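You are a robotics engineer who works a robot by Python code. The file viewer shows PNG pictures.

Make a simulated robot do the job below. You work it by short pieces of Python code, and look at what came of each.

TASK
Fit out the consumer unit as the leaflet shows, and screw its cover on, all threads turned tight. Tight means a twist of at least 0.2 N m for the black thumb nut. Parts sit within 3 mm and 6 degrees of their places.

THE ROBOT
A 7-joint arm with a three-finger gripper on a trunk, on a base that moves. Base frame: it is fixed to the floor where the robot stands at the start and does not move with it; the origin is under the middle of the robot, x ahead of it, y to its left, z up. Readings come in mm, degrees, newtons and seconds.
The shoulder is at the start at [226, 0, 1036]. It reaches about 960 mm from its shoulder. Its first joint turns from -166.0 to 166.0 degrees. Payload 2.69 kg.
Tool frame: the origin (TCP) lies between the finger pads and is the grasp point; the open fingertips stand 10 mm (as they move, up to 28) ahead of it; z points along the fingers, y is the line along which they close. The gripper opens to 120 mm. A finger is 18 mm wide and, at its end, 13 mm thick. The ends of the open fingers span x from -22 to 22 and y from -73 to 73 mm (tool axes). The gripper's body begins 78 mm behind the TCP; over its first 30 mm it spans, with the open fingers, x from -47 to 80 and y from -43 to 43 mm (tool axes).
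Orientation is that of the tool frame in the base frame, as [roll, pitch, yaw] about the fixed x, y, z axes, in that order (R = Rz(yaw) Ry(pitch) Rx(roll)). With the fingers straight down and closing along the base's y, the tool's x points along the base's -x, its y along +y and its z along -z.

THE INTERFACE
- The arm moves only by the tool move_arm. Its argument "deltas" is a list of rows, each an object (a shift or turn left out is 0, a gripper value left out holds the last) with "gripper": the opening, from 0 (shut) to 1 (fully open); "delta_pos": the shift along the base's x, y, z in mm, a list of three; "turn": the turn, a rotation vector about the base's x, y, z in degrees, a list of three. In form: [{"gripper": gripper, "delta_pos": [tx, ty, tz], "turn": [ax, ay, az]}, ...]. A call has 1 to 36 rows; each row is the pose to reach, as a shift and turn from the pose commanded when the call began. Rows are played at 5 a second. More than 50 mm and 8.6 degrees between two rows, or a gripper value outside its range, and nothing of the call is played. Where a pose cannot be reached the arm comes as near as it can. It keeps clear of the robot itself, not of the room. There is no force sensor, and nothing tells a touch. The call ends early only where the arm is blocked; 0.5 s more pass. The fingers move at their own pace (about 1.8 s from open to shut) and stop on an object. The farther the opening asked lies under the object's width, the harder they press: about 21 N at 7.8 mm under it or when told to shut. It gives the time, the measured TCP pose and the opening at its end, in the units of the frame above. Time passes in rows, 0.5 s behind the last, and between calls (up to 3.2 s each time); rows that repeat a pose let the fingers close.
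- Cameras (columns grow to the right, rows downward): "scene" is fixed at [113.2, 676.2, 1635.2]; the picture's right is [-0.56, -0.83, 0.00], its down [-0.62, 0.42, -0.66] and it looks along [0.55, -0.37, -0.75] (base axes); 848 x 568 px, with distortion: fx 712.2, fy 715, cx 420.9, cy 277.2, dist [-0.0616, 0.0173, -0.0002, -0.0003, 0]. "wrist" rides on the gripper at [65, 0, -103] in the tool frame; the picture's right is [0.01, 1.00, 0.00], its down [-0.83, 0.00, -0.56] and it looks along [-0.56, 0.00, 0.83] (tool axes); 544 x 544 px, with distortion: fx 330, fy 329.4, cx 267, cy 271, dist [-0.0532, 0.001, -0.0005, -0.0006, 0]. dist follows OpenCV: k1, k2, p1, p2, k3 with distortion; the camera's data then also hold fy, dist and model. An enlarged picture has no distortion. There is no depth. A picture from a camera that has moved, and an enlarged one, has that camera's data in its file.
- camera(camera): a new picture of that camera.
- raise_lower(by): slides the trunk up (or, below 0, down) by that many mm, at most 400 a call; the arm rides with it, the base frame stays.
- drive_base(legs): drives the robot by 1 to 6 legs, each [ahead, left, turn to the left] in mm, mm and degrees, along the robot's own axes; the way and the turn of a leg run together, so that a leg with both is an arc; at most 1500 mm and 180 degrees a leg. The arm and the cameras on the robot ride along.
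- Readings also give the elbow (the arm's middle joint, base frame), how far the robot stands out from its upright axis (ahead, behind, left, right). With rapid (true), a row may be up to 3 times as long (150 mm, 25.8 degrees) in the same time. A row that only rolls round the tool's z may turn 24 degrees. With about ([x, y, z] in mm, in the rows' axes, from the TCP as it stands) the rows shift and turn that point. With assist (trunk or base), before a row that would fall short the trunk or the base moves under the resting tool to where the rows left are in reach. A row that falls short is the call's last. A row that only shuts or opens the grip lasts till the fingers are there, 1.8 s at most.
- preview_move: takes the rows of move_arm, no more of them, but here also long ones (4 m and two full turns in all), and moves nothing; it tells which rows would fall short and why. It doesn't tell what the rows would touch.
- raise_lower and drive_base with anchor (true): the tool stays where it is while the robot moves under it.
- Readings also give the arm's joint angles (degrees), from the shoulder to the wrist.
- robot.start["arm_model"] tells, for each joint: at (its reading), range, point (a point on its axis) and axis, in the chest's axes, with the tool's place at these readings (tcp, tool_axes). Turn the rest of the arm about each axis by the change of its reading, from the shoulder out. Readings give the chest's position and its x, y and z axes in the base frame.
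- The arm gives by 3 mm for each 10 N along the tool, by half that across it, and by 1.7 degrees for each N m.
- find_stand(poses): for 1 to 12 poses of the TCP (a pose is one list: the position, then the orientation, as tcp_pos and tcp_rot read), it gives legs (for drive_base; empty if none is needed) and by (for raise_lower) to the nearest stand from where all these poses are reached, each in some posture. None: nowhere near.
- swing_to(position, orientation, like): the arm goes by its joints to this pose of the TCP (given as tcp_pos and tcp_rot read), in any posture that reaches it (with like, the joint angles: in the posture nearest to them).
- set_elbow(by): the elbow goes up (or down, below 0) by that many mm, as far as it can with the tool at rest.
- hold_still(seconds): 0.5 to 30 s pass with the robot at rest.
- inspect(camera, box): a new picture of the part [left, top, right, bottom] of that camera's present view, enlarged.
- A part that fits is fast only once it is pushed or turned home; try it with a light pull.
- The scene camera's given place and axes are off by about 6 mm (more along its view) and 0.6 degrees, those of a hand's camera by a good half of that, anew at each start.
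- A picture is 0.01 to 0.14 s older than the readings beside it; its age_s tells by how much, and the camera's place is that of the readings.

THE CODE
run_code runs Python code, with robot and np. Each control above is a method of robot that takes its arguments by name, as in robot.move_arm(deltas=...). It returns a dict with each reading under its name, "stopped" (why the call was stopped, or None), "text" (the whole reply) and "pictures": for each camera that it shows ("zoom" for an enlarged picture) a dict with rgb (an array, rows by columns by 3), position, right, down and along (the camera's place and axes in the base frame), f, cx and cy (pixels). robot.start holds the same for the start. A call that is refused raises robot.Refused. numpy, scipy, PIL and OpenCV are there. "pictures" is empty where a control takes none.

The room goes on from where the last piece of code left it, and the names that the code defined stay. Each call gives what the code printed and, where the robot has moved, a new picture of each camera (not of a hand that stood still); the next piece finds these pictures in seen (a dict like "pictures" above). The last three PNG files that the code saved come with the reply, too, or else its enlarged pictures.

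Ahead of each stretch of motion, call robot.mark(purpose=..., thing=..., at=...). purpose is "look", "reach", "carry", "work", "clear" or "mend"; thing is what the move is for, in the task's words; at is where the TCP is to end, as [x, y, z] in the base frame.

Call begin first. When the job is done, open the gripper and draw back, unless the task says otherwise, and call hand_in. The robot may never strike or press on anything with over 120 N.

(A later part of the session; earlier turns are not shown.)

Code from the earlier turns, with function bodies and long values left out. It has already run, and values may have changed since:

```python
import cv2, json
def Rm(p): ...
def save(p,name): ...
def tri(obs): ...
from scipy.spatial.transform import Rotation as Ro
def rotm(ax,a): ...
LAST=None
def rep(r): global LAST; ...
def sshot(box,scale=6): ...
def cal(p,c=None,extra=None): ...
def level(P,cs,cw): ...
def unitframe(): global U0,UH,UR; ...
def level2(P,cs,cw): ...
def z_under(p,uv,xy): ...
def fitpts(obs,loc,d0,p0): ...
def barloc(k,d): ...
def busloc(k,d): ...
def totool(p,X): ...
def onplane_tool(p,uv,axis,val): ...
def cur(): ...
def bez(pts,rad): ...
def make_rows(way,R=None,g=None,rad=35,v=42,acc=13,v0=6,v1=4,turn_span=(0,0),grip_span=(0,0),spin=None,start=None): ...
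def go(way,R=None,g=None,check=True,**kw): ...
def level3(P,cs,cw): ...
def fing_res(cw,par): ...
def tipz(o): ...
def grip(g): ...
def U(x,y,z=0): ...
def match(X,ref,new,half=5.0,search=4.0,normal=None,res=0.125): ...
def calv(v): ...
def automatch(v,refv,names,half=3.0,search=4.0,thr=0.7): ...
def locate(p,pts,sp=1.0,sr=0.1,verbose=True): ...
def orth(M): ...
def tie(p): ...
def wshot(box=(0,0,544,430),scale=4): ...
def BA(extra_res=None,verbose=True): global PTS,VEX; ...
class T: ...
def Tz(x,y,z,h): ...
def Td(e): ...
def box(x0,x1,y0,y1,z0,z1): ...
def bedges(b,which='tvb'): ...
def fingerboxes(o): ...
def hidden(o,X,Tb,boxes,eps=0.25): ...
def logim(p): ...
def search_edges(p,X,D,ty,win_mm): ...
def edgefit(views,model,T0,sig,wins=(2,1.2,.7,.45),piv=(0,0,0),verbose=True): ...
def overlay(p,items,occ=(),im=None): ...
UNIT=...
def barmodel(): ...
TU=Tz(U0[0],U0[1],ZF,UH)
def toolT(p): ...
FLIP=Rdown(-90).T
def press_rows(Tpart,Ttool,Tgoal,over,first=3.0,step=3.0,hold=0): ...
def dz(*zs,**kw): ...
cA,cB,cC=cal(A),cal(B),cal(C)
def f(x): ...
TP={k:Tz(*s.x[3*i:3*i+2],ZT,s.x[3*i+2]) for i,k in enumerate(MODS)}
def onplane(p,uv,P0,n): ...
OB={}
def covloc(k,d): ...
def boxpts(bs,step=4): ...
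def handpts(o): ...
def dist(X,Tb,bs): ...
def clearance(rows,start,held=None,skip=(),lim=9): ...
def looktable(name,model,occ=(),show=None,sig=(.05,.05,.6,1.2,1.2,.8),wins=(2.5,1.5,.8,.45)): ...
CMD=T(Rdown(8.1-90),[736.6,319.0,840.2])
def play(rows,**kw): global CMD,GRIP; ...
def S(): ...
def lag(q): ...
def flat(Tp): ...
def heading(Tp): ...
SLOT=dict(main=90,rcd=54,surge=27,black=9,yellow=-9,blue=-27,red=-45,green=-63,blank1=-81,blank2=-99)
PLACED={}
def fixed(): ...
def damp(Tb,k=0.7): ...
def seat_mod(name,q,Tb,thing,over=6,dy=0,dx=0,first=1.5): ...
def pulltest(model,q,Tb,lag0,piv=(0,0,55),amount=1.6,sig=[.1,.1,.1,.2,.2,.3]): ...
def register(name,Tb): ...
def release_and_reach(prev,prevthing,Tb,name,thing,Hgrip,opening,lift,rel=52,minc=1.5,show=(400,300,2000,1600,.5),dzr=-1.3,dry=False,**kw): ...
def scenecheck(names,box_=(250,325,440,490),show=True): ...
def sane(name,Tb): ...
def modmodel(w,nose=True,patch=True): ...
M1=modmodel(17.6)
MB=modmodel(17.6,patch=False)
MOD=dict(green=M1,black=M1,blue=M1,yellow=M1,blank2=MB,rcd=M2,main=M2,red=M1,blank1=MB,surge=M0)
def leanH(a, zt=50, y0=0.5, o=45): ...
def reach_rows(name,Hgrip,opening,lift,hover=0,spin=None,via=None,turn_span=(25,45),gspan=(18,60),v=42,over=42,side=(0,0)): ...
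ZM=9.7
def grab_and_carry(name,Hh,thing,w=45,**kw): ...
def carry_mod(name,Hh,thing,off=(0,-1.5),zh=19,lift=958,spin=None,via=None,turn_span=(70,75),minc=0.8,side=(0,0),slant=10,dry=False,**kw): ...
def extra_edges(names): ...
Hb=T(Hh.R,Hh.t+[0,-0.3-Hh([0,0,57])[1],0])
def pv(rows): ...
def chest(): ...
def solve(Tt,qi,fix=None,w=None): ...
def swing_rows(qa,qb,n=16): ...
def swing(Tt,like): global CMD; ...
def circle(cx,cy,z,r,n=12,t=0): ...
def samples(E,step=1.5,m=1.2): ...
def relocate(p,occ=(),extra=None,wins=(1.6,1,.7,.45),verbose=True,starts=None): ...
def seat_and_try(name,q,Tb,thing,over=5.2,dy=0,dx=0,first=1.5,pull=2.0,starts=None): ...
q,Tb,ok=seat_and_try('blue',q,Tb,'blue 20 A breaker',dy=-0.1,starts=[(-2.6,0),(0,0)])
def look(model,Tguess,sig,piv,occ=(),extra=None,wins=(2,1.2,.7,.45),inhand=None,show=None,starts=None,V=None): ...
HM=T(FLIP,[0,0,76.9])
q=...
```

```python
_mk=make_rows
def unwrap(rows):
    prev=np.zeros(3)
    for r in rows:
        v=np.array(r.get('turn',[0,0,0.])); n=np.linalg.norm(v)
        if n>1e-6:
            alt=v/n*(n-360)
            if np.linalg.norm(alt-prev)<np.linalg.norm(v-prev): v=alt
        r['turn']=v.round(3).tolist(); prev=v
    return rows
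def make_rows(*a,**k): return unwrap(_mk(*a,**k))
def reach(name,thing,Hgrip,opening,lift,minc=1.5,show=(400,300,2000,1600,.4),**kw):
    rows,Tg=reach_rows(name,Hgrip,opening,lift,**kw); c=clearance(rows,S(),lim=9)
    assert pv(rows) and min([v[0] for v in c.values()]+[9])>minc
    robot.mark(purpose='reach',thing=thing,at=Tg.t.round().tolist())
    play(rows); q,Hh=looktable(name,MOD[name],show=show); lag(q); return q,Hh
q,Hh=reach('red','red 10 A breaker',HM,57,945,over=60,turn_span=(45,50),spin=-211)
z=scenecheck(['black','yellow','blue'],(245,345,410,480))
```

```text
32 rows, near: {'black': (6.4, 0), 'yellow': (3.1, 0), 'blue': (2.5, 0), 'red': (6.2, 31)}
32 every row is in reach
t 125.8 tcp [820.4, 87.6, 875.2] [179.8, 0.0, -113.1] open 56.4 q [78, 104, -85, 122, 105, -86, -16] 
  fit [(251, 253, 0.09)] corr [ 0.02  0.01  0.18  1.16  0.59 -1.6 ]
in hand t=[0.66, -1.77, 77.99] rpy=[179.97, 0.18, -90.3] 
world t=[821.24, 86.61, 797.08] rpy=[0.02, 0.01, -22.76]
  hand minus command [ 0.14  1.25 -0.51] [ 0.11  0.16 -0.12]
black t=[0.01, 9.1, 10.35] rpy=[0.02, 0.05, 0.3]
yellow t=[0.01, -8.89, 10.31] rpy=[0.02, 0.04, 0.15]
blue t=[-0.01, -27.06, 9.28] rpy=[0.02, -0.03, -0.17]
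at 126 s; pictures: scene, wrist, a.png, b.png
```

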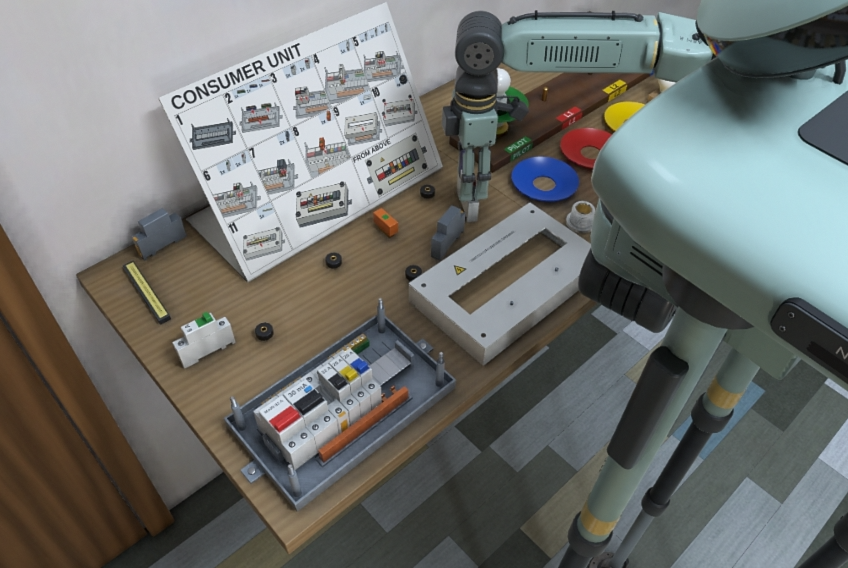

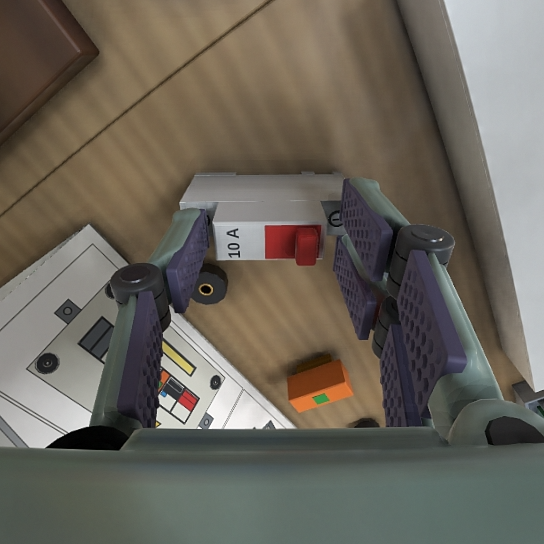

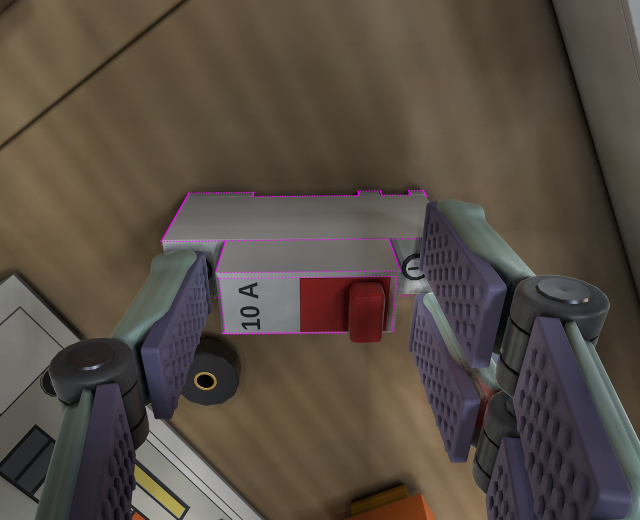

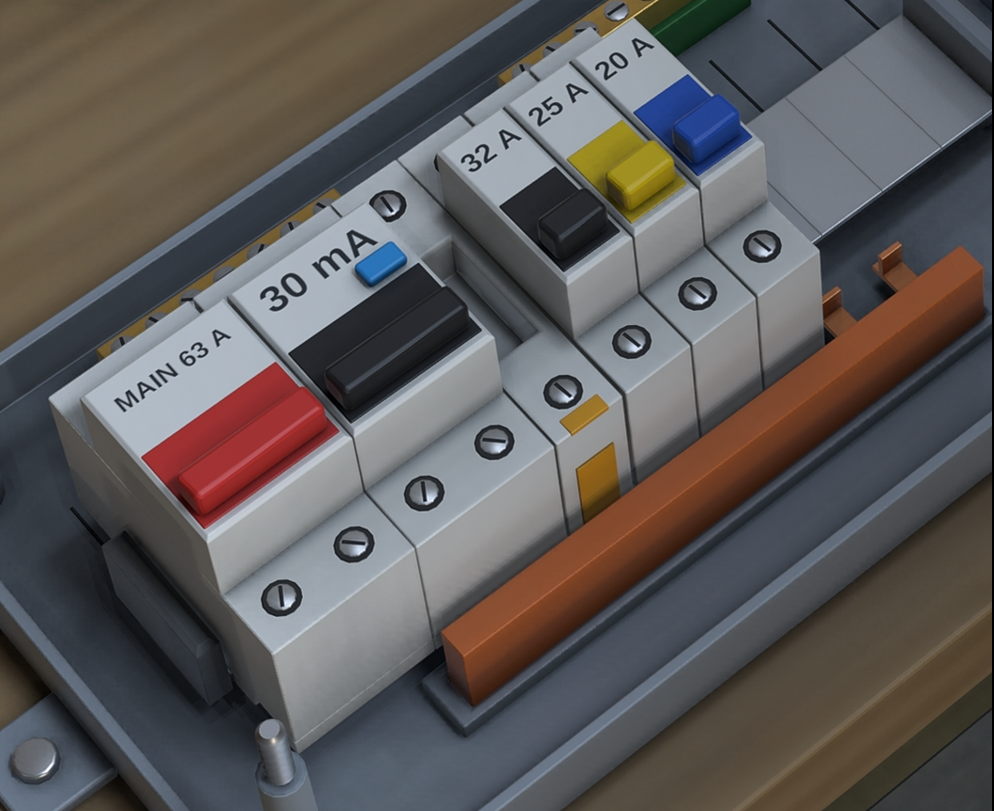

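```python
def centre_close(Hh,Hwant,w=45,zc=57):
    e=Hh([0,0,zc])-Hwant([0,0,zc])+[0,0.3,0]; 
    if np.linalg.norm(e)>0.9:
        d=(CMD.R@e).round(2).tolist(); play([dict(delta_pos=d,gripper=(w+7)/120),dict(delta_pos=d,gripper=0)]); return T(Hh.R,Hh.t-e)
    grip(0); return Hh
Hh=centre_close(Hh,HM)
def carry_mod(name,Hh,thing,off=(0,-1.5),zh=19,lift=958,spin=None,via=None,turn_span=(70,75),minc=0.8,side=(0,0),slant=10,dry=False,**kw):
    OB.pop(name,None)
    Tg=TU*T(t=[off[0],SLOT[name]+off[1],zh])*Hh.inv(); top=lift
    way=[np.r_[CMD.t[:2]+side,top+12]]+(via or [])+[np.r_[(Tg.t+UR@[0,-slant,0])[:2],top+22],Tg.t]
    rows=make_rows(way,Tg.R,start=S(),v=42,turn_span=turn_span,v1=2,rad=22,spin=spin,**kw)
    c=clearance(rows,S(),(Hh,MOD[name]['B']),lim=12)
    if not pv(rows) or dry or min([v[0] for v in c.values()]+[9])<minc: raise RuntimeError('check')
    robot.mark(purpose='carry',thing=thing,at=(TU*T(t=[0,SLOT[name],ZM])*Hh.inv()).t.round().tolist())
    play(rows)
    q,Tb=look(MOD[name],None,[.35,.35,.4,.5,.5,.5],(0,0,55),inhand=Hh,occ=fixed(),show=(500,300,1900,1500,.4),wins=(1.0,.7,.5,.4)); lag(q)
    r=np.concatenate(edgefit.last[1]); global GOOD; GOOD=(np.abs(r)<.2).mean()>0.7 and np.linalg.norm((q['tcp']-CMD.t))<2.2; print('good',GOOD,(np.abs(r)<.2).mean().round(2))
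    return q,Tb
q,Tb=grab_and_carry('red',Hh,'red 10 A breaker')
if GOOD and sane('red',Tb): q,Tb,ok=seat_and_try('red',q,Tb,'red 10 A breaker')
```

```text
t 126.9 tcp [820.6, 86.2, 874.8] [179.9, 0.1, -113.1] open 44.8 q [78, 105, -86, 122, 105, -86, -16] 
17 rows, near: {'blue': (1.8, 15), 'bus': (2.6, 16), 'yellow': (7.1, 16), 'unit': (3.9, 16)}
17 every row is in reach
t 130.6 tcp [597.5, 418.4, 897.0] [179.5, 0.1, -82.3] open 44.8 q [21, 107, -78, 135, 111, -86, 25] 
   start 0 0 inliers 510 of 642 [-0.51  0.54 -1.33]
   start 0.20358934303197596 0.8776833521378199 inliers 510 of 642 [-0.5   0.54 -1.33]
  hand at t=[597.71, 418.42, 897.9] rpy=[179.48, -0.08, -82.31] inliers 510 of 642
  fit [(202, 202, 0.05)] corr [-0.26 -0.03 -0.34 -0.02  0.56  0.72]
in hand t=[-0.29, -0.48, 76.18] rpy=[179.72, 0.21, -89.96] 
in unit t=[-1.04, -46.68, 19.89] rpy=[-0.37, 0.31, -0.52]
  hand minus command [0.65 0.44 0.67] [-0.15  0.32 -0.19]
good True 0.79
t 133.3 tcp [598.3, 420.2, 887.5] [179.9, 0.4, -81.8] open 44.8 q [21, 107, -79, 136, 109, -85, 25] 
  hand at t=[597.89, 420.04, 887.58] rpy=[179.91, 0.28, -81.74] inliers 400 of 529
  fit [(188, 190, 0.07)] corr [-0.41  0.01  0.11 -0.03 -0.05  0.14]
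in hand t=[0.15, -0.44, 76.04] rpy=[179.31, 0.2, -90.07] 
in unit t=[-0.11, -45.07, 9.71] rpy=[-0.41, -0.1, 0.16]
  hand minus command [ 0.28  0.62 -1.46] [-0.02  0.14 -0.14]
pull stretch 2.13 z 9.71 FAST
at 133 s; pictures: scene, wrist, a.png
```

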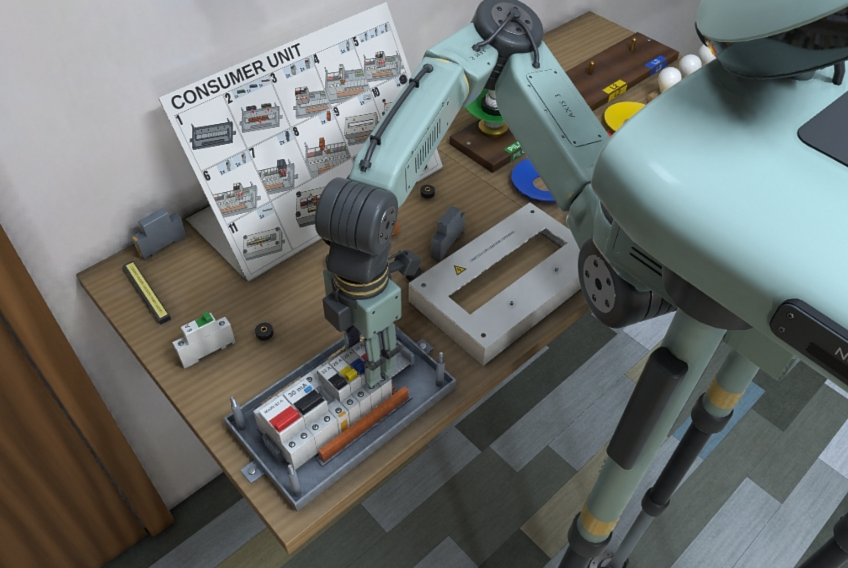

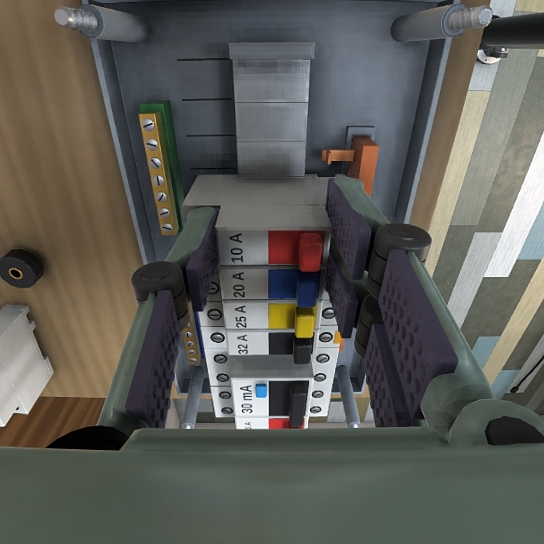

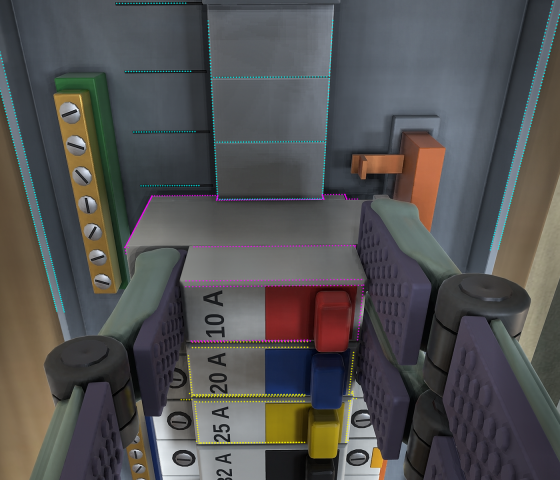

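```python
def release(prev,thing,Tb,rel=52,dzr=-1.8):
    register(prev,Tb); robot.mark(purpose='clear',thing=thing,at=(CMD.t+[0,0,45]).round().tolist())
    play([dict(delta_pos=[0,0,dzr],gripper=rel/120)])
release('red','red 10 A breaker',Tb)
q,Hh=reach('green','green 6 A breaker',HM,57,948,over=60,turn_span=(45,50))
r=np.concatenate(edgefit.last[1]); assert (np.abs(r)<.2).mean()>0.7 and np.abs(Hh.t-HM.t).max()<2.5
Hh=centre_close(Hh,HM)
q,Tb=grab_and_carry('green',Hh,'green 6 A breaker',via=[[660,440,968]])
if GOOD and sane('green',Tb): q,Tb,ok=seat_and_try('green',q,Tb,'green 6 A breaker')
```

```text
t 134.1 tcp [597.9, 419.8, 887.5] [179.9, 0.4, -81.8] open 51.6 q [21, 107, -79, 136, 109, -85, 25] 
16 rows, near: {'yellow': (7.1, 0), 'blue': (2.4, 0), 'red': (2.8, 0), 'green': (6.2, 15)}
16 every row is in reach
t 137.8 tcp [780.0, 582.1, 874.9] [-179.9, 0.1, 1.1] open 57.0 q [0, 95, -84, 88, 95, -96, -86] 
  fit [(237, 242, 0.09)] corr [-0.01  0.02  0.35  0.55 -0.52 -0.27]
in hand t=[-0.74, 0.4, 76.39] rpy=[179.91, -0.12, -90.29] 
world t=[778.64, 582.75, 798.41] rpy=[-0.01, 0.02, 91.38]
  hand minus command [ 1.36  0.82 -0.78] [0.1  0.08 0.06]
t 138.8 tcp [777.4, 581.7, 876.0] [-179.9, 0.1, 1.1] open 45.3 q [0, 95, -84, 88, 95, -96, -86] 
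17 rows, near: {'red': (1.5, 16), 'bus': (2.6, 16), 'blue': (7.5, 16), 'unit': (3.9, 16)}
17 every row is in reach
t 142.7 tcp [599.4, 400.7, 896.6] [-179.5, 0.0, -82.1] open 45.3 q [23, 104, -76, 138, 110, -89, 25] 
   start 0 0 inliers 511 of 545 [0.4  0.53 0.59]
   start -0.07238692422749593 1.2817882496544313 inliers 508 of 545 [0.39 0.53 0.59]
  hand at t=[598.95, 400.81, 896.25] rpy=[-179.6, -0.04, -82.08] inliers 511 of 545
  fit [(221, 224, 0.07)] corr [-0.11  0.13 -0.07  0.   -0.22 -0.31]
in hand t=[0.42, -0.06, 77.21] rpy=[179.8, -0.25, -90.22] 
in unit t=[-1.52, -64.95, 17.21] rpy=[-0.24, -0.15, -0.04]
  hand minus command [-0.57  0.68 -0.98] [-0.09 -0.29  0.03]
good True 0.77
t 145.2 tcp [599.8, 402.0, 889.7] [-179.9, 0.4, -82.1] open 45.3 q [24, 104, -77, 138, 108, -88, 25] 
   start 0 0 inliers 485 of 539 [-0.43  0.35  0.86]
   start -0.9870750661858769 0.9532452933312245 inliers 487 of 539 [-0.43  0.35  0.86]
  hand at t=[600.28, 402.58, 889.07] rpy=[-179.88, 0.35, -81.97] inliers 487 of 539
  fit [(225, 226, 0.07)] corr [-0.34 -0.01  0.01  0.    0.05  0.01]
in hand t=[0.69, -0.07, 77.2] rpy=[179.46, -0.24, -90.23] 
in unit t=[-0.3, -63.13, 10.04] rpy=[-0.19, 0.12, 0.08]
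  hand minus command [-0.64  0.52 -2.65] [ 0.11 -0.09  0.1 ]
pull stretch 1.67 z 10.04 FAST
at 145 s; pictures: scene, wrist, a.png
```

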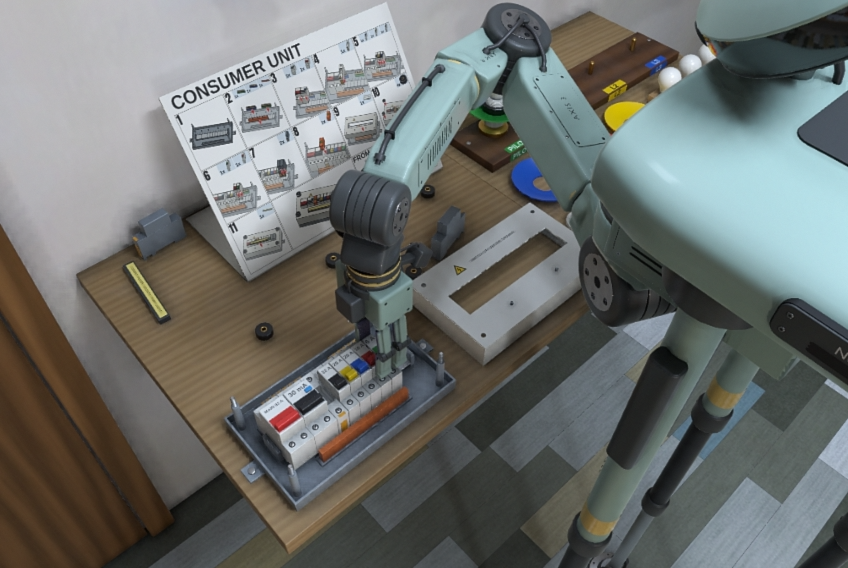

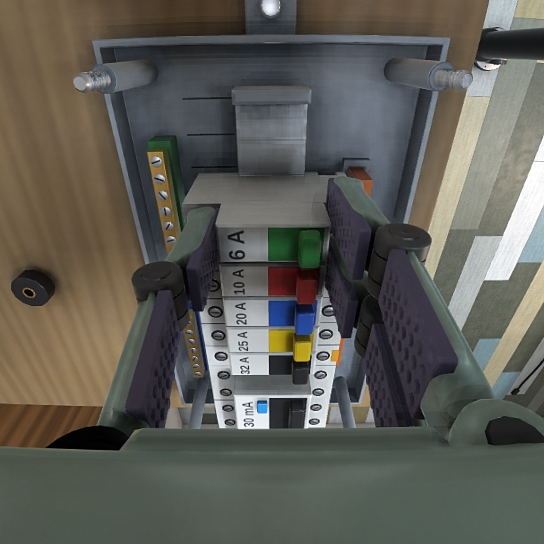

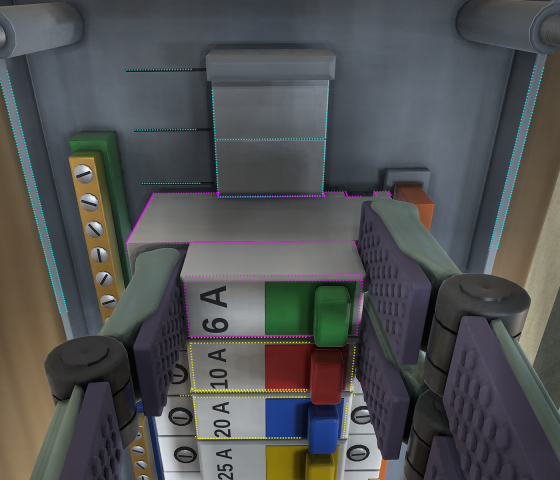

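```python
register('green',Tb)
SLOT['blank2']=-81; SLOT['blank1']=-99
for a in(20,26,32):
    rows,Tg=reach_rows('blank2',leanH(a,51.5,0.8),56,950,over=45,turn_span=(45,110),via=[[860,575,955]],side=(-12,0)); print(a,end=' '); clearance(rows,S(),lim=30,skip=('green','red','blue','yellow'))
print(solve(Tg,[0,100,-90,70,95,-95,60])[0].round())
save(overlay(cA,[(MB,TP['blank2'],(255,0,255))])[50:520,0:750],'a.png')
```

```text
20 19 rows, near: {'leaflet': (7.9, 18), 'wall': (11.4, 18), 'blank2': (5.0, 18)}
26 19 rows, near: {'leaflet': (8.2, 18), 'blank2': (4.0, 18), 'wall': (18.7, 18)}
32 19 rows, near: {'leaflet': (11.9, 18), 'blank2': (3.0, 18), 'wall': (19.9, 18)}
[  6. 100. -95.  79.  70. -75.  72.]
at 145 s; pictures: a.png
```

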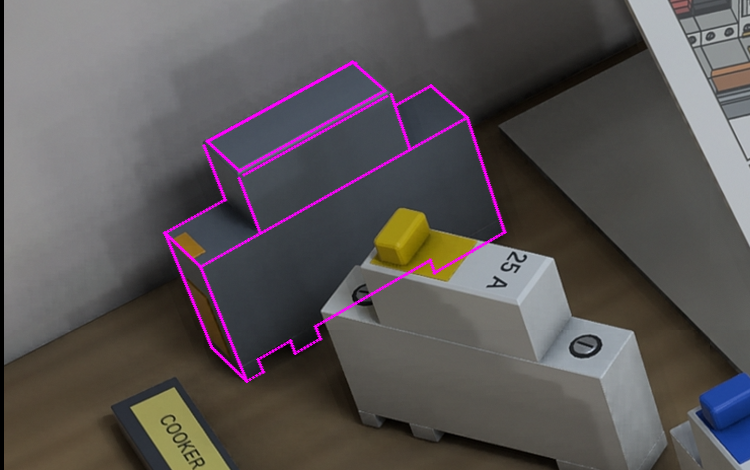

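```python
HL=leanH(28,51.5,0.8)
release('green','green 6 A breaker',Tb)
q,Hh=reach('blank2','grey blank by the wall',HL,56,950,over=42,turn_span=(45,100),via=[[860,575,950]],side=(-25,0),v=38)
print(HL)
```

```text
t 146.0 tcp [600.1, 401.9, 889.9] [-179.8, 0.4, -82.1] open 51.6 q [24, 104, -77, 138, 108, -88, 25] 
19 rows, near: {'blue': (6.6, 0), 'red': (3.3, 0), 'green': (3.1, 0), 'blank2': (3.7, 18), 'leaflet': (8.0, 18)}
19 every row is in reach
t 150.2 tcp [1005.5, 556.8, 874.5] [179.9, 27.8, -168.5] open 55.4 q [5, 101, -96, 75, 77, -75, 68] 
  fit [(254, 257, 0.06)] corr [ 0.    0.   -0.39  0.71  0.68 -0.33]
in hand t=[23.69, -0.28, 73.94] rpy=[152.25, 0.37, -89.53] 
world t=[1018.68, 559.38, 798.35] rpy=[0.0, 0.0, -78.96]
  hand minus command [-0.43 -0.73  0.13] [0.06 0.26 0.19]
t=[24.88, 0.0, 72.84] rpy=[152.0, 0.0, -90.0]
at 150 s; pictures: scene, wrist, a.png
```

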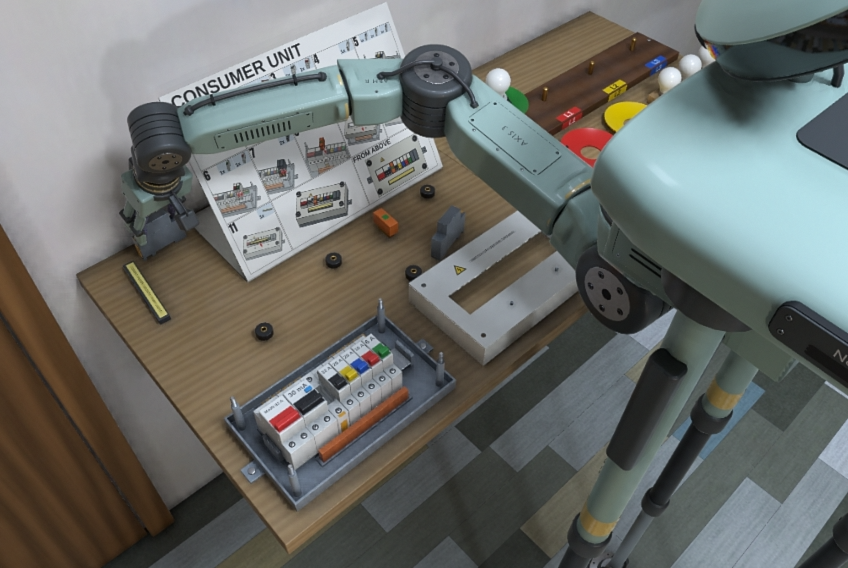

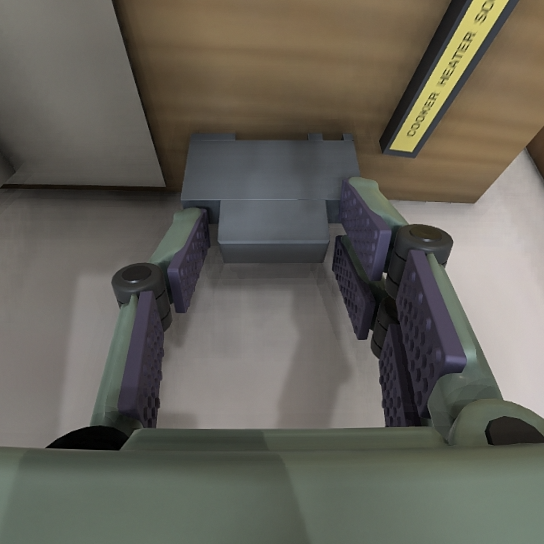

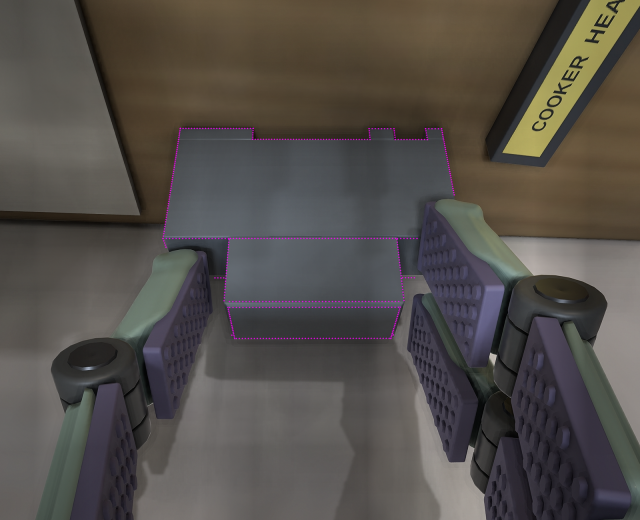

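```python
Hh=centre_close(Hh,HL); assert 43<LAST['opening']<46.5
Hh=T(Hh.R,Hh.t+[0,-0.3-Hh([0,0,57])[1],0]); OB.pop('blank2')
Tg=TU*T(t=[-1.3,-81-2.2,18.5])*Hh.inv(); above=np.r_[(Tg.t+UR@[0,-10,0])[:2],972]
leg=np.array([-145,35.]); dB=np.r_[rotm([0,0,1],np.radians(6.75))[:2,:2]@leg,0]
rows=make_rows([CMD.t+[-22,0,45],[860,560,972],above-dB],Tg.R,start=S(),v=42,turn_span=(110,5),rad=40,v1=8)
c=clearance(rows,S(),(Hh,MB['B']),lim=15); assert pv(rows) and min([v[0] for v in c.values()]+[9])>5
robot.mark(purpose='carry',thing='grey blank',at=(TU*T(t=[0,-81,ZM])*Hh.inv()).t.round().tolist())
play(rows); c0=chest()
def drive(legs):
    global CMD
    c0=chest(); r=rep(robot.drive_base(legs=legs)); print(r['robot x, y, heading'],r['chest position'],r['chest axes'][0]); CMD=chest()*c0.inv()*CMD; return r
drive([[leg[0],leg[1],0]])
q,Tb=look(MB,None,[.35,.35,.4,.5,.5,.5],(0,0,55),inhand=Hh,occ=fixed(),show=(300,100,2100,1600,.45),wins=(1.0,.7,.5,.4)); lag(q)
```

```text
t 151.3 tcp [1006.8, 558.4, 875.7] [179.7, 28.0, -168.5] open 45.4 q [5, 101, -96, 75, 77, -75, 68] 
16 rows, near: {'leaflet': (9.0, 0), 'label': (13.9, 0)}
16 every row is in reach
t 155.0 tcp [754.1, 343.0, 971.9] [179.9, 27.5, -81.3] open 45.4 q [52, 91, -62, 125, 115, -85, -14] 
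t 156.6 tcp [603.5, 359.4, 971.6] [179.9, 27.5, -81.3] open 45.4 q [52, 90, -62, 126, 114, -85, -14] 
[50.9, 134.1, 7.0] [176.6, 151.0, 1019.0] [0.993, 0.1181, 0.0003]
   start 0 0 inliers 343 of 462 [-0.54  0.19  0.83]
   start -1.3414029116910595 0.5024760088535111 inliers 344 of 462 [-0.63  0.2   0.83]
  hand at t=[604.51, 359.34, 971.22] rpy=[179.92, 27.53, -81.23] inliers 344 of 462
  fit [(228, 232, 0.11)] corr [ 0.12  0.   -0.21 -0.02  0.16  0.13]
in hand t=[24.36, -0.39, 72.97] rpy=[152.37, 0.46, -89.35] 
in unit t=[-2.34, -94.18, 93.42] rpy=[-0.1, -0.04, -0.16]
  hand minus command [-0.75  0.2  -1.66] [-0.22 -0.04  0.05]
at 157 s; pictures: scene, wrist, a.png
```

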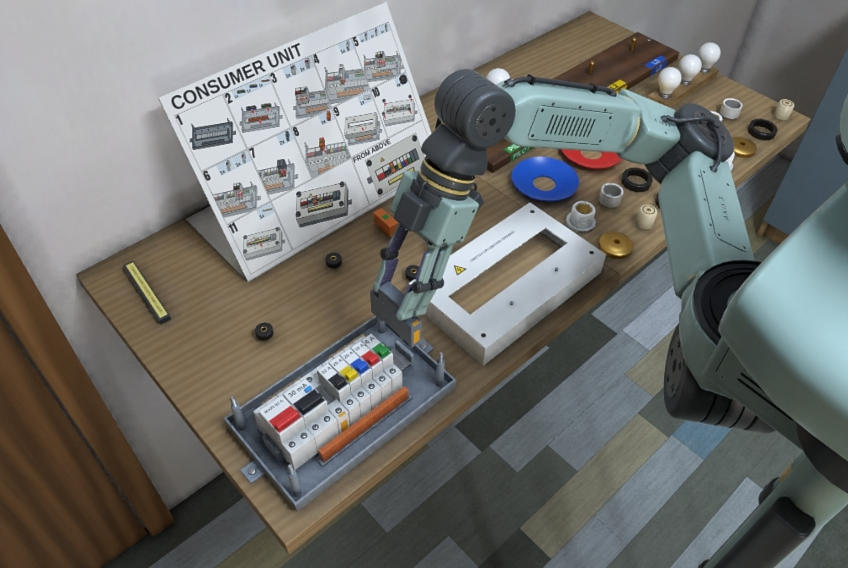

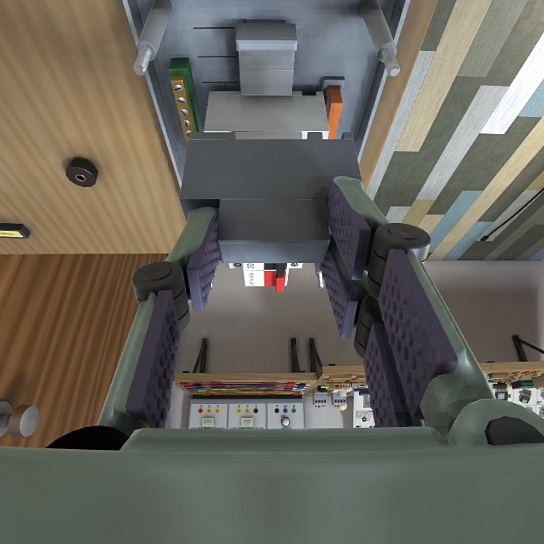

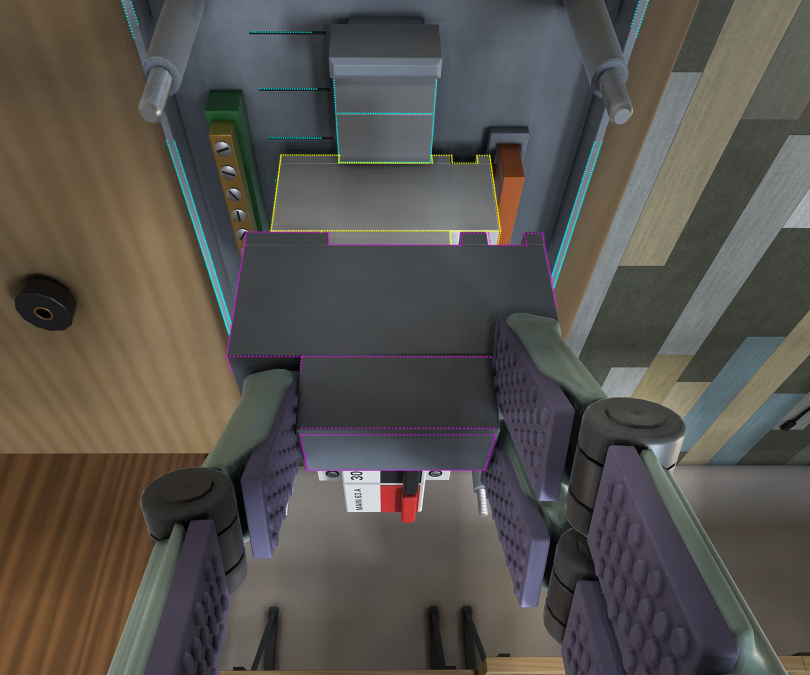

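```python
Hh=toolT(q).inv()*Tb; CMD=T(q['R'],q['tcp']+[0,0,0.5])
def give_vec(F): 
    return CMD.R@(np.array([.15,.15,.3])*(CMD.R.T@np.array([0,0,F])))
def seat_and_try(name,q,Tb,thing,F=17,dy=0,dx=0,first=1.5,pull=6.5,starts=None,show=(500,300,1900,1500,.4)):
    Hh=toolT(q).inv()*Tb
    robot.mark(purpose='work',thing=thing,at=(TU*T(t=[0,SLOT[name],ZM])*Hh.inv()).t.round().tolist())
    rows=press_rows(damp(Tb,0.7),toolT(q),TU*T(t=[dx,SLOT[name]+dy,ZM]),0,first=first,step=2.6)
    d=np.array(rows[0]['delta_pos'])@UR; rows[0]['delta_pos']=(UR@(d*[1,0.3,1])).tolist()
    e=rows[-1]; rows+=[dict(e,delta_pos=(np.array(e['delta_pos'])+give_vec(f)).tolist()) for f in(-F/2,-F,-F,-F*.4,0,pull,pull)]
    l0=(q['tcp']-CMD.t)[2]; play(rows)
    q,Tb=look(MOD[name],None,[.3,.3,.3,.3,.3,.3],(0,0,55),inhand=Hh,occ=fixed(),show=show,wins=(.7,.5,.4),starts=starts); lag(q)
    held=l0-(q['tcp']-CMD.t)[2]; zz=(TU.inv()*Tb).t[2]; ok=held>1.0 and abs(zz-ZM)<0.8
    print('pull stretch',round(held,2),'z',round(zz,2),'FAST' if ok else 'NOT SURE'); return q,Tb,ok
Tg=TU*T(t=[-1.3,-81-2.2,18.5])*Hh.inv()
rows=make_rows([Tg.t],Tg.R,start=S(),v=26,v1=2); c=clearance(rows,S(),(Hh,MB['B'])); assert pv(rows) and min(v[0] for v in c.values())>0.9
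play(rows)
q,Tb=look(MB,None,[.3,.3,.3,.3,.3,.3],(0,0,55),inhand=Hh,occ=fixed(),show=(500,100,1900,1500,.45),wins=(.8,.5,.4)); lag(q)
if sane('blank2',Tb) and np.linalg.norm(q['tcp']-CMD.t)<2: q,Tb,ok=seat_and_try('blank2',q,Tb,'grey blank',show=(500,100,1900,1500,.45))
```

```text
5 rows, near: {'green': (2.4, 4), 'bus': (3.6, 4), 'unit': (3.9, 4)}
5 every row is in reach
t 158.7 tcp [604.7, 370.8, 896.2] [179.9, 27.5, -81.3] open 45.4 q [53, 86, -71, 129, 106, -80, -15] 
   start 0 0 inliers 479 of 491 [1.33 1.08 0.31]
   start 0.6091218459040584 0.7907948119616047 inliers 482 of 491 [1.34 1.08 0.31]
  hand at t=[603.4, 369.85, 896.14] rpy=[179.92, 27.56, -81.27] inliers 482 of 491
  fit [(223, 232, 0.11)] corr [ 0.12 -0.05 -0.09  0.02 -0.    0.01]
in hand t=[24.26, -0.46, 73.01] rpy=[152.49, 0.55, -89.29] 
in unit t=[-1.87, -83.47, 18.36] rpy=[0.05, -0.09, -0.29]
  hand minus command [-0.68 -0.39 -0.14] [-0.07 -0.05 -0.2 ]
t 161.2 tcp [606.0, 374.2, 889.2] [179.8, 27.8, -80.8] open 45.4 q [53, 85, -72, 129, 105, -80, -16] 
   start 0 0 inliers 344 of 493 [ 0.4  -0.7   1.18]
   start -0.09547243571730277 2.0179147743876915 inliers 461 of 478 [0.42 2.05 1.18]
  hand at t=[605.28, 372.51, 887.66] rpy=[179.75, 27.76, -80.79] inliers 461 of 478
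  fit [(221, 232, 0.1)] corr [ 0.05  0.05 -0.09 -0.03  0.   -0.03]
in hand t=[24.23, -0.38, 73.06] rpy=[152.53, 0.55, -89.19] 
in unit t=[-0.03, -80.81, 9.9] rpy=[0.29, 0.11, 0.18]
  hand minus command [-0.51 -0.11 -1.71] [0.15 0.07 0.07]
pull stretch 1.57 z 9.9 FAST
at 161 s; pictures: scene, wrist, a.png
```

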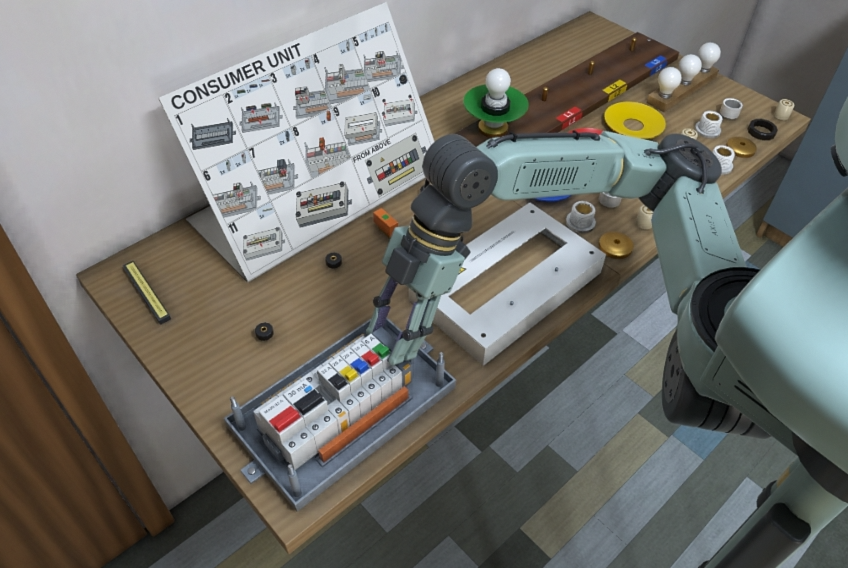

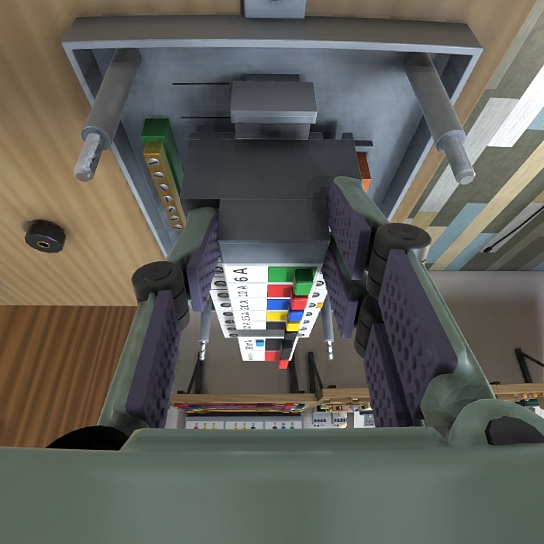

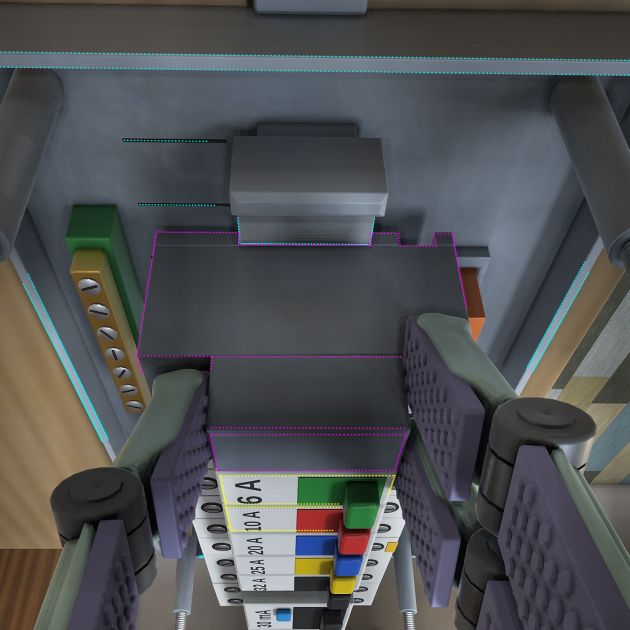

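```python
release('blank2','grey blank',Tb,dzr=-1.6)
print(solve(TP['blank1']*HM.inv(),[50,95,-80,100,100,-90,-140])[0].round())
q,Hh=reach('blank1','second grey blank',HM,57,945,over=58,turn_span=(40,50))
```

```text
t 161.9 tcp [606.9, 373.1, 888.7] [179.8, 27.8, -80.8] open 52.4 q [53, 85, -72, 129, 105, -80, -16] 
[  59.   98.  -81.  104.  100.  -97. -152.]
19 rows, near: {'red': (8.8, 0), 'green': (3.0, 0), 'blank2': (3.0, 0), 'blank1': (6.2, 18)}
19 every row is in reach
t 166.2 tcp [763.9, 168.2, 876.0] [-179.9, 0.0, 24.4] open 56.9 q [59, 97, -80, 104, 99, -98, -151] 
  fit [(259, 264, 0.07)] corr [-0.02  0.01  0.06 -1.42 -0.41  0.52]
in hand t=[-0.16, 2.09, 76.7] rpy=[179.99, -0.08, -90.37] 
world t=[764.78, 166.53, 799.2] rpy=[-0.02, 0.01, 114.8]
  hand minus command [0.28 0.77 0.31] [ 0.07  0.02 -0.3 ]
at 166 s; pictures: scene, wrist, a.png
```

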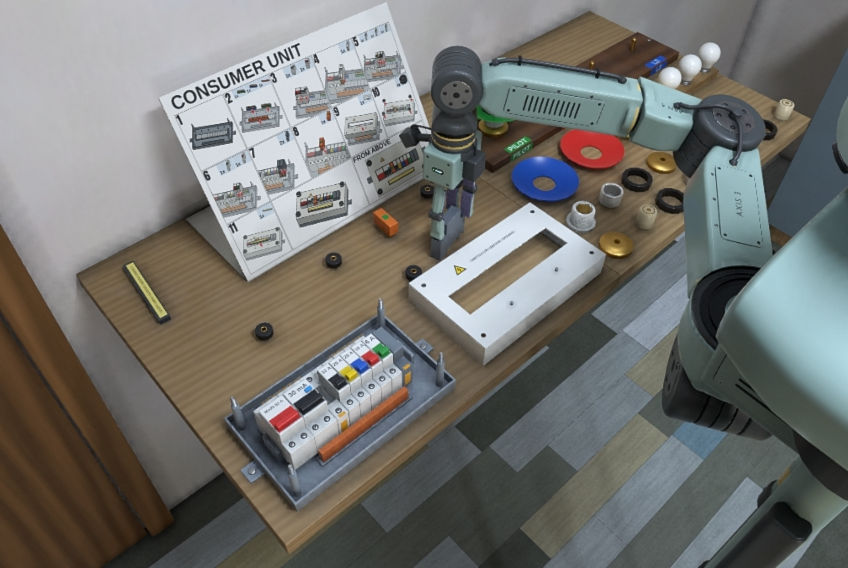

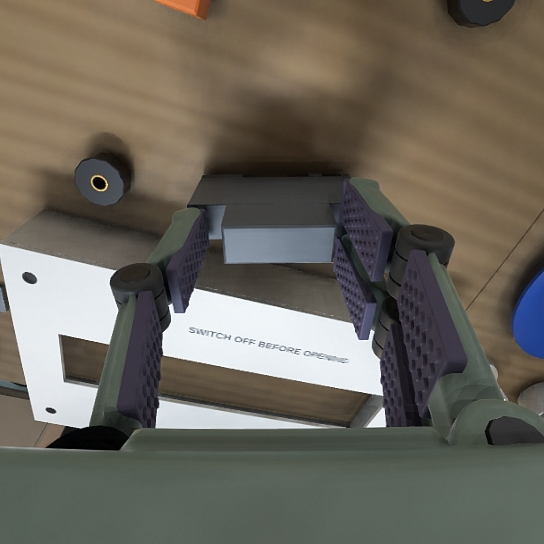

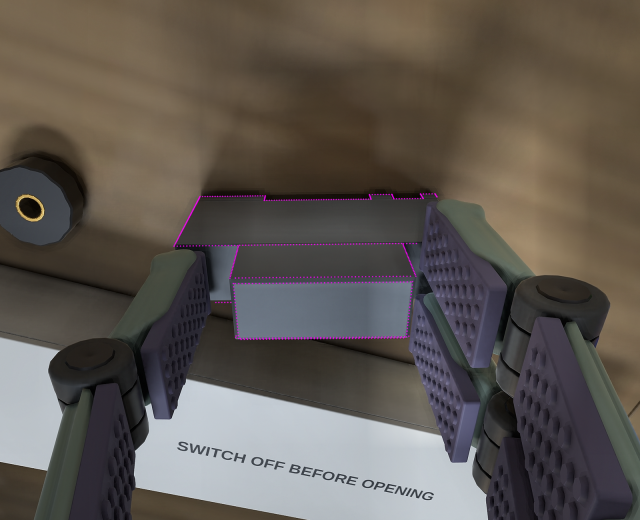

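```python
for a,b in(((1194,330),(897,394)),((1291,417),(1105,386))): 
    X=tri([(cB,a),(calv('V1a'),b)]); print(TU.inv()(X[0]).round(1),X[1])
Hh=centre_close(Hh,HM)
q,Tb=grab_and_carry('blank1',Hh,'second grey blank',zh=33,slant=6,off=(-1.3,-2.0))
```

```text
[  16.2 -114.6   27.4] [1.3 1.3]
[ -16.1 -114.8   26.2] [0.2 0.2]
t 167.2 tcp [764.8, 166.3, 876.5] [-179.9, 0.0, 24.4] open 44.9 q [59, 98, -81, 103, 100, -97, -152] 
20 rows, near: {'blank2': (2.5, 19), 'unit': (4.6, 19), 'green': (9.6, 19)}
20 every row is in reach
t 171.6 tcp [604.9, 365.1, 912.5] [-180.0, 0.0, -82.2] open 44.9 q [40, 107, -76, 122, 111, -92, -6] 
  hand at t=[604.46, 365.2, 911.52] rpy=[-179.97, -0.12, -82.23] inliers 338 of 348
  fit [(219, 229, 0.07)] corr [ 0.14  0.09 -0.03 -0.08 -0.12 -0.23]
in hand t=[0.01, -0.06, 77.13] rpy=[-179.88, -0.17, -90.33] 
in unit t=[-1.63, -100.67, 32.56] rpy=[0.01, 0.14, -0.08]
  hand minus command [-0.17  0.48 -0.21] [-0.14  0.03 -0.04]
good True 0.79
at 172 s; pictures: scene, wrist, a.png
```

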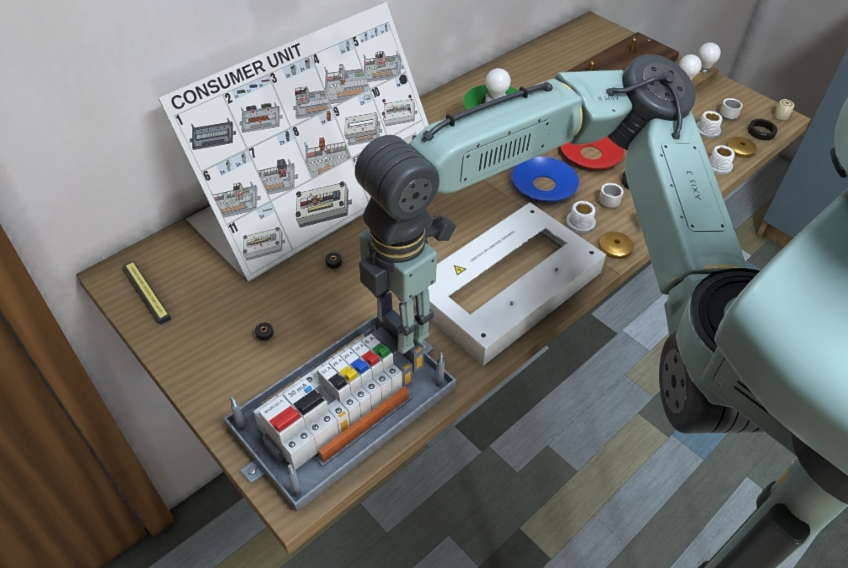

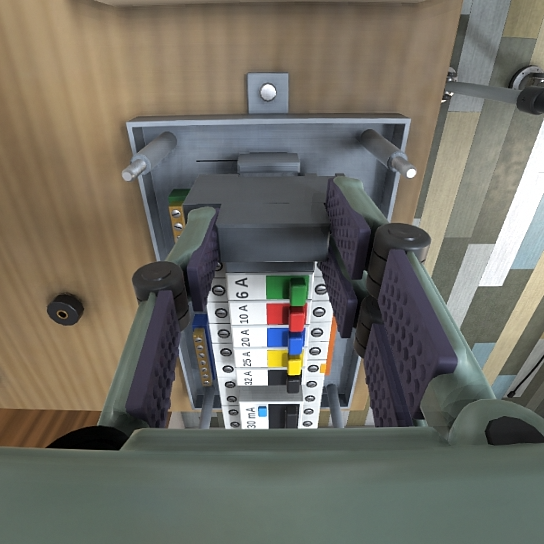

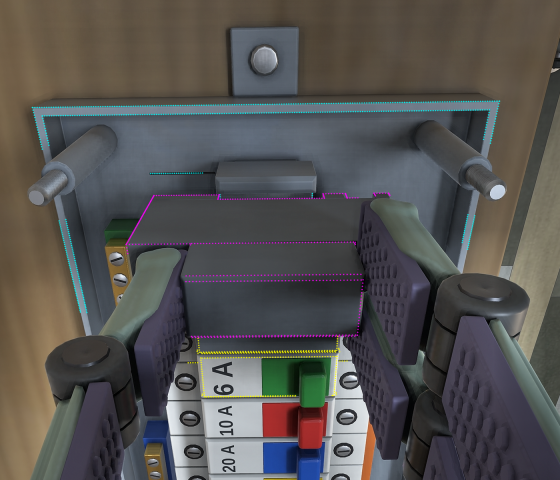

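```python
Hh=toolT(q).inv()*Tb; name='blank1'
robot.mark(purpose='work',thing='second grey blank',at=(TU*T(t=[0,-99,ZM])*Hh.inv()).t.round().tolist())
def rows_via(Tpart,Ttool,goals):
    rows=[]
    for Tg in goals:
        D_=Tg*Tpart.inv(); rows.append(dict(delta_pos=(D_(Ttool.t)-Ttool.t).round(2).tolist(),turn=np.degrees(Ro.from_matrix(D_.R).as_rotvec()).round(3).tolist()))
    return rows
rows=rows_via(damp(Tb),toolT(q),[TU*T(t=[x,-99.2,z]) for x,z in((-1,31.5),(-.7,30),(-.7,27),(-.7,23.5),(-.5,20),(0,17.5),(0,15),(0,12.3),(0,ZM))])
e=rows[-1]; rows+=[dict(e,delta_pos=(np.array(e['delta_pos'])+give_vec(f)).tolist()) for f in(-9,-18,-18,-7,0,6.5,6.5)]
l0=(q['tcp']-CMD.t)[2]; play(rows)
q,Tb=look(MB,None,[.3,.3,.3,.3,.3,.3],(0,0,55),inhand=Hh,occ=fixed(),show=(500,300,1900,1500,.45),wins=(.7,.5,.4)); lag(q)
print('stretch',l0-(q['tcp']-CMD.t)[2])
```

```text
t 174.9 tcp [605.7, 366.1, 889.6] [-180.0, 0.0, -81.8] open 44.9 q [39, 106, -79, 123, 109, -91, -6] 
  hand at t=[605.54, 366.94, 889.52] rpy=[180.0, -0.09, -81.93] inliers 305 of 313
  fit [(218, 228, 0.07)] corr [-0.14  0.01  0.05  0.05 -0.02 -0.02]
in hand t=[0.16, -0.09, 77.15] rpy=[179.99, -0.18, -90.39] 
in unit t=[-0.32, -99.22, 10.55] rpy=[-0.1, 0.19, 0.27]
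  hand minus command [-0.36  0.54 -1.3 ] [-0.13  0.16  0.18]
stretch 1.088744003306033
at 175 s; pictures: scene, wrist, a.png
```

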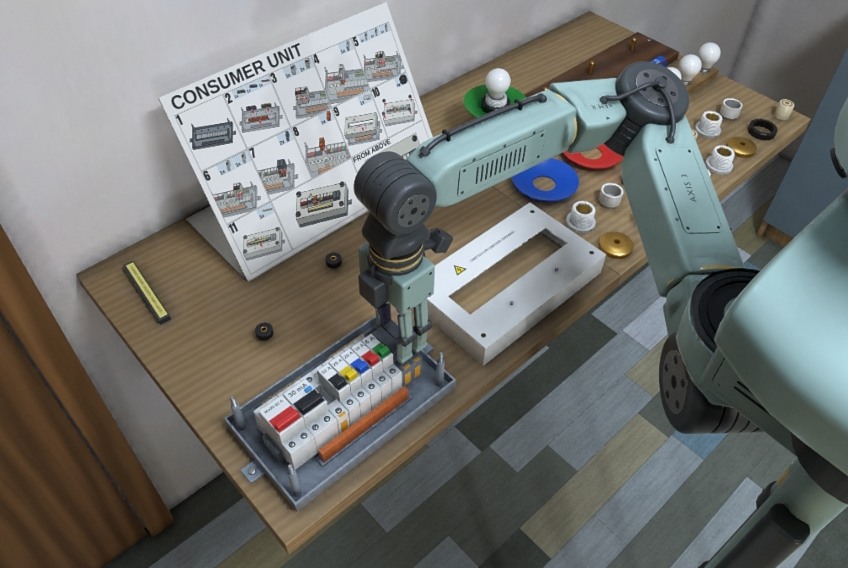

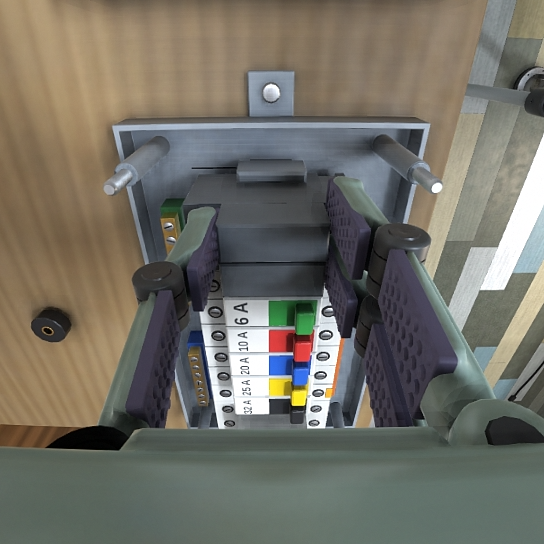

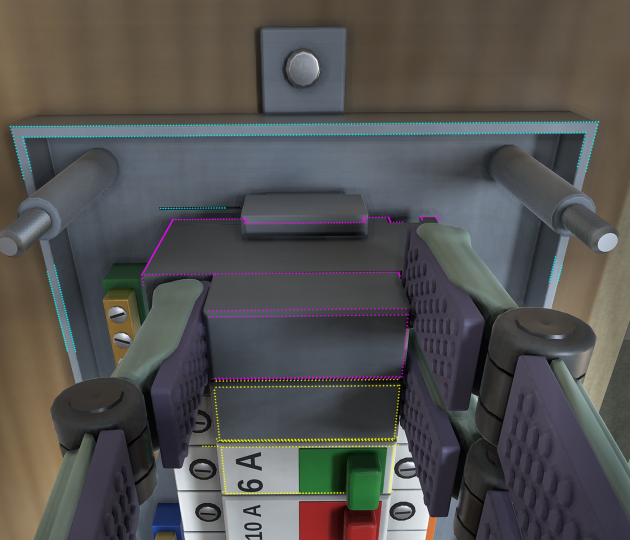

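```python
Z=sshot([375,335,445,400]); save(cv2.resize(Z['rgb'],None,fx=2.2,fy=2.2,interpolation=cv2.INTER_CUBIC),'b.png')
fo=[(toolT(q),fingerboxes(45)),(Tb,MB['B'])]
for n in('blank2','green','red'):
    print(n,TU.inv()*edgefit([(q,fo+[OB[k] for k in PLACED if k!=n])],MOD[n],PLACED[n],[.05,.05,.3,.3,.1,1],(.7,.5,.4),(0,0,60),verbose=False))
```

```text
blank2 t=[0.03, -80.81, 10.05] rpy=[0.0, -0.0, 0.2]
green t=[0.02, -63.12, 10.36] rpy=[-0.0, 0.0, 0.05]
red t=[0.08, -45.06, 10.31] rpy=[-0.0, 0.0, 0.01]
at 175 s; pictures: b.png
```

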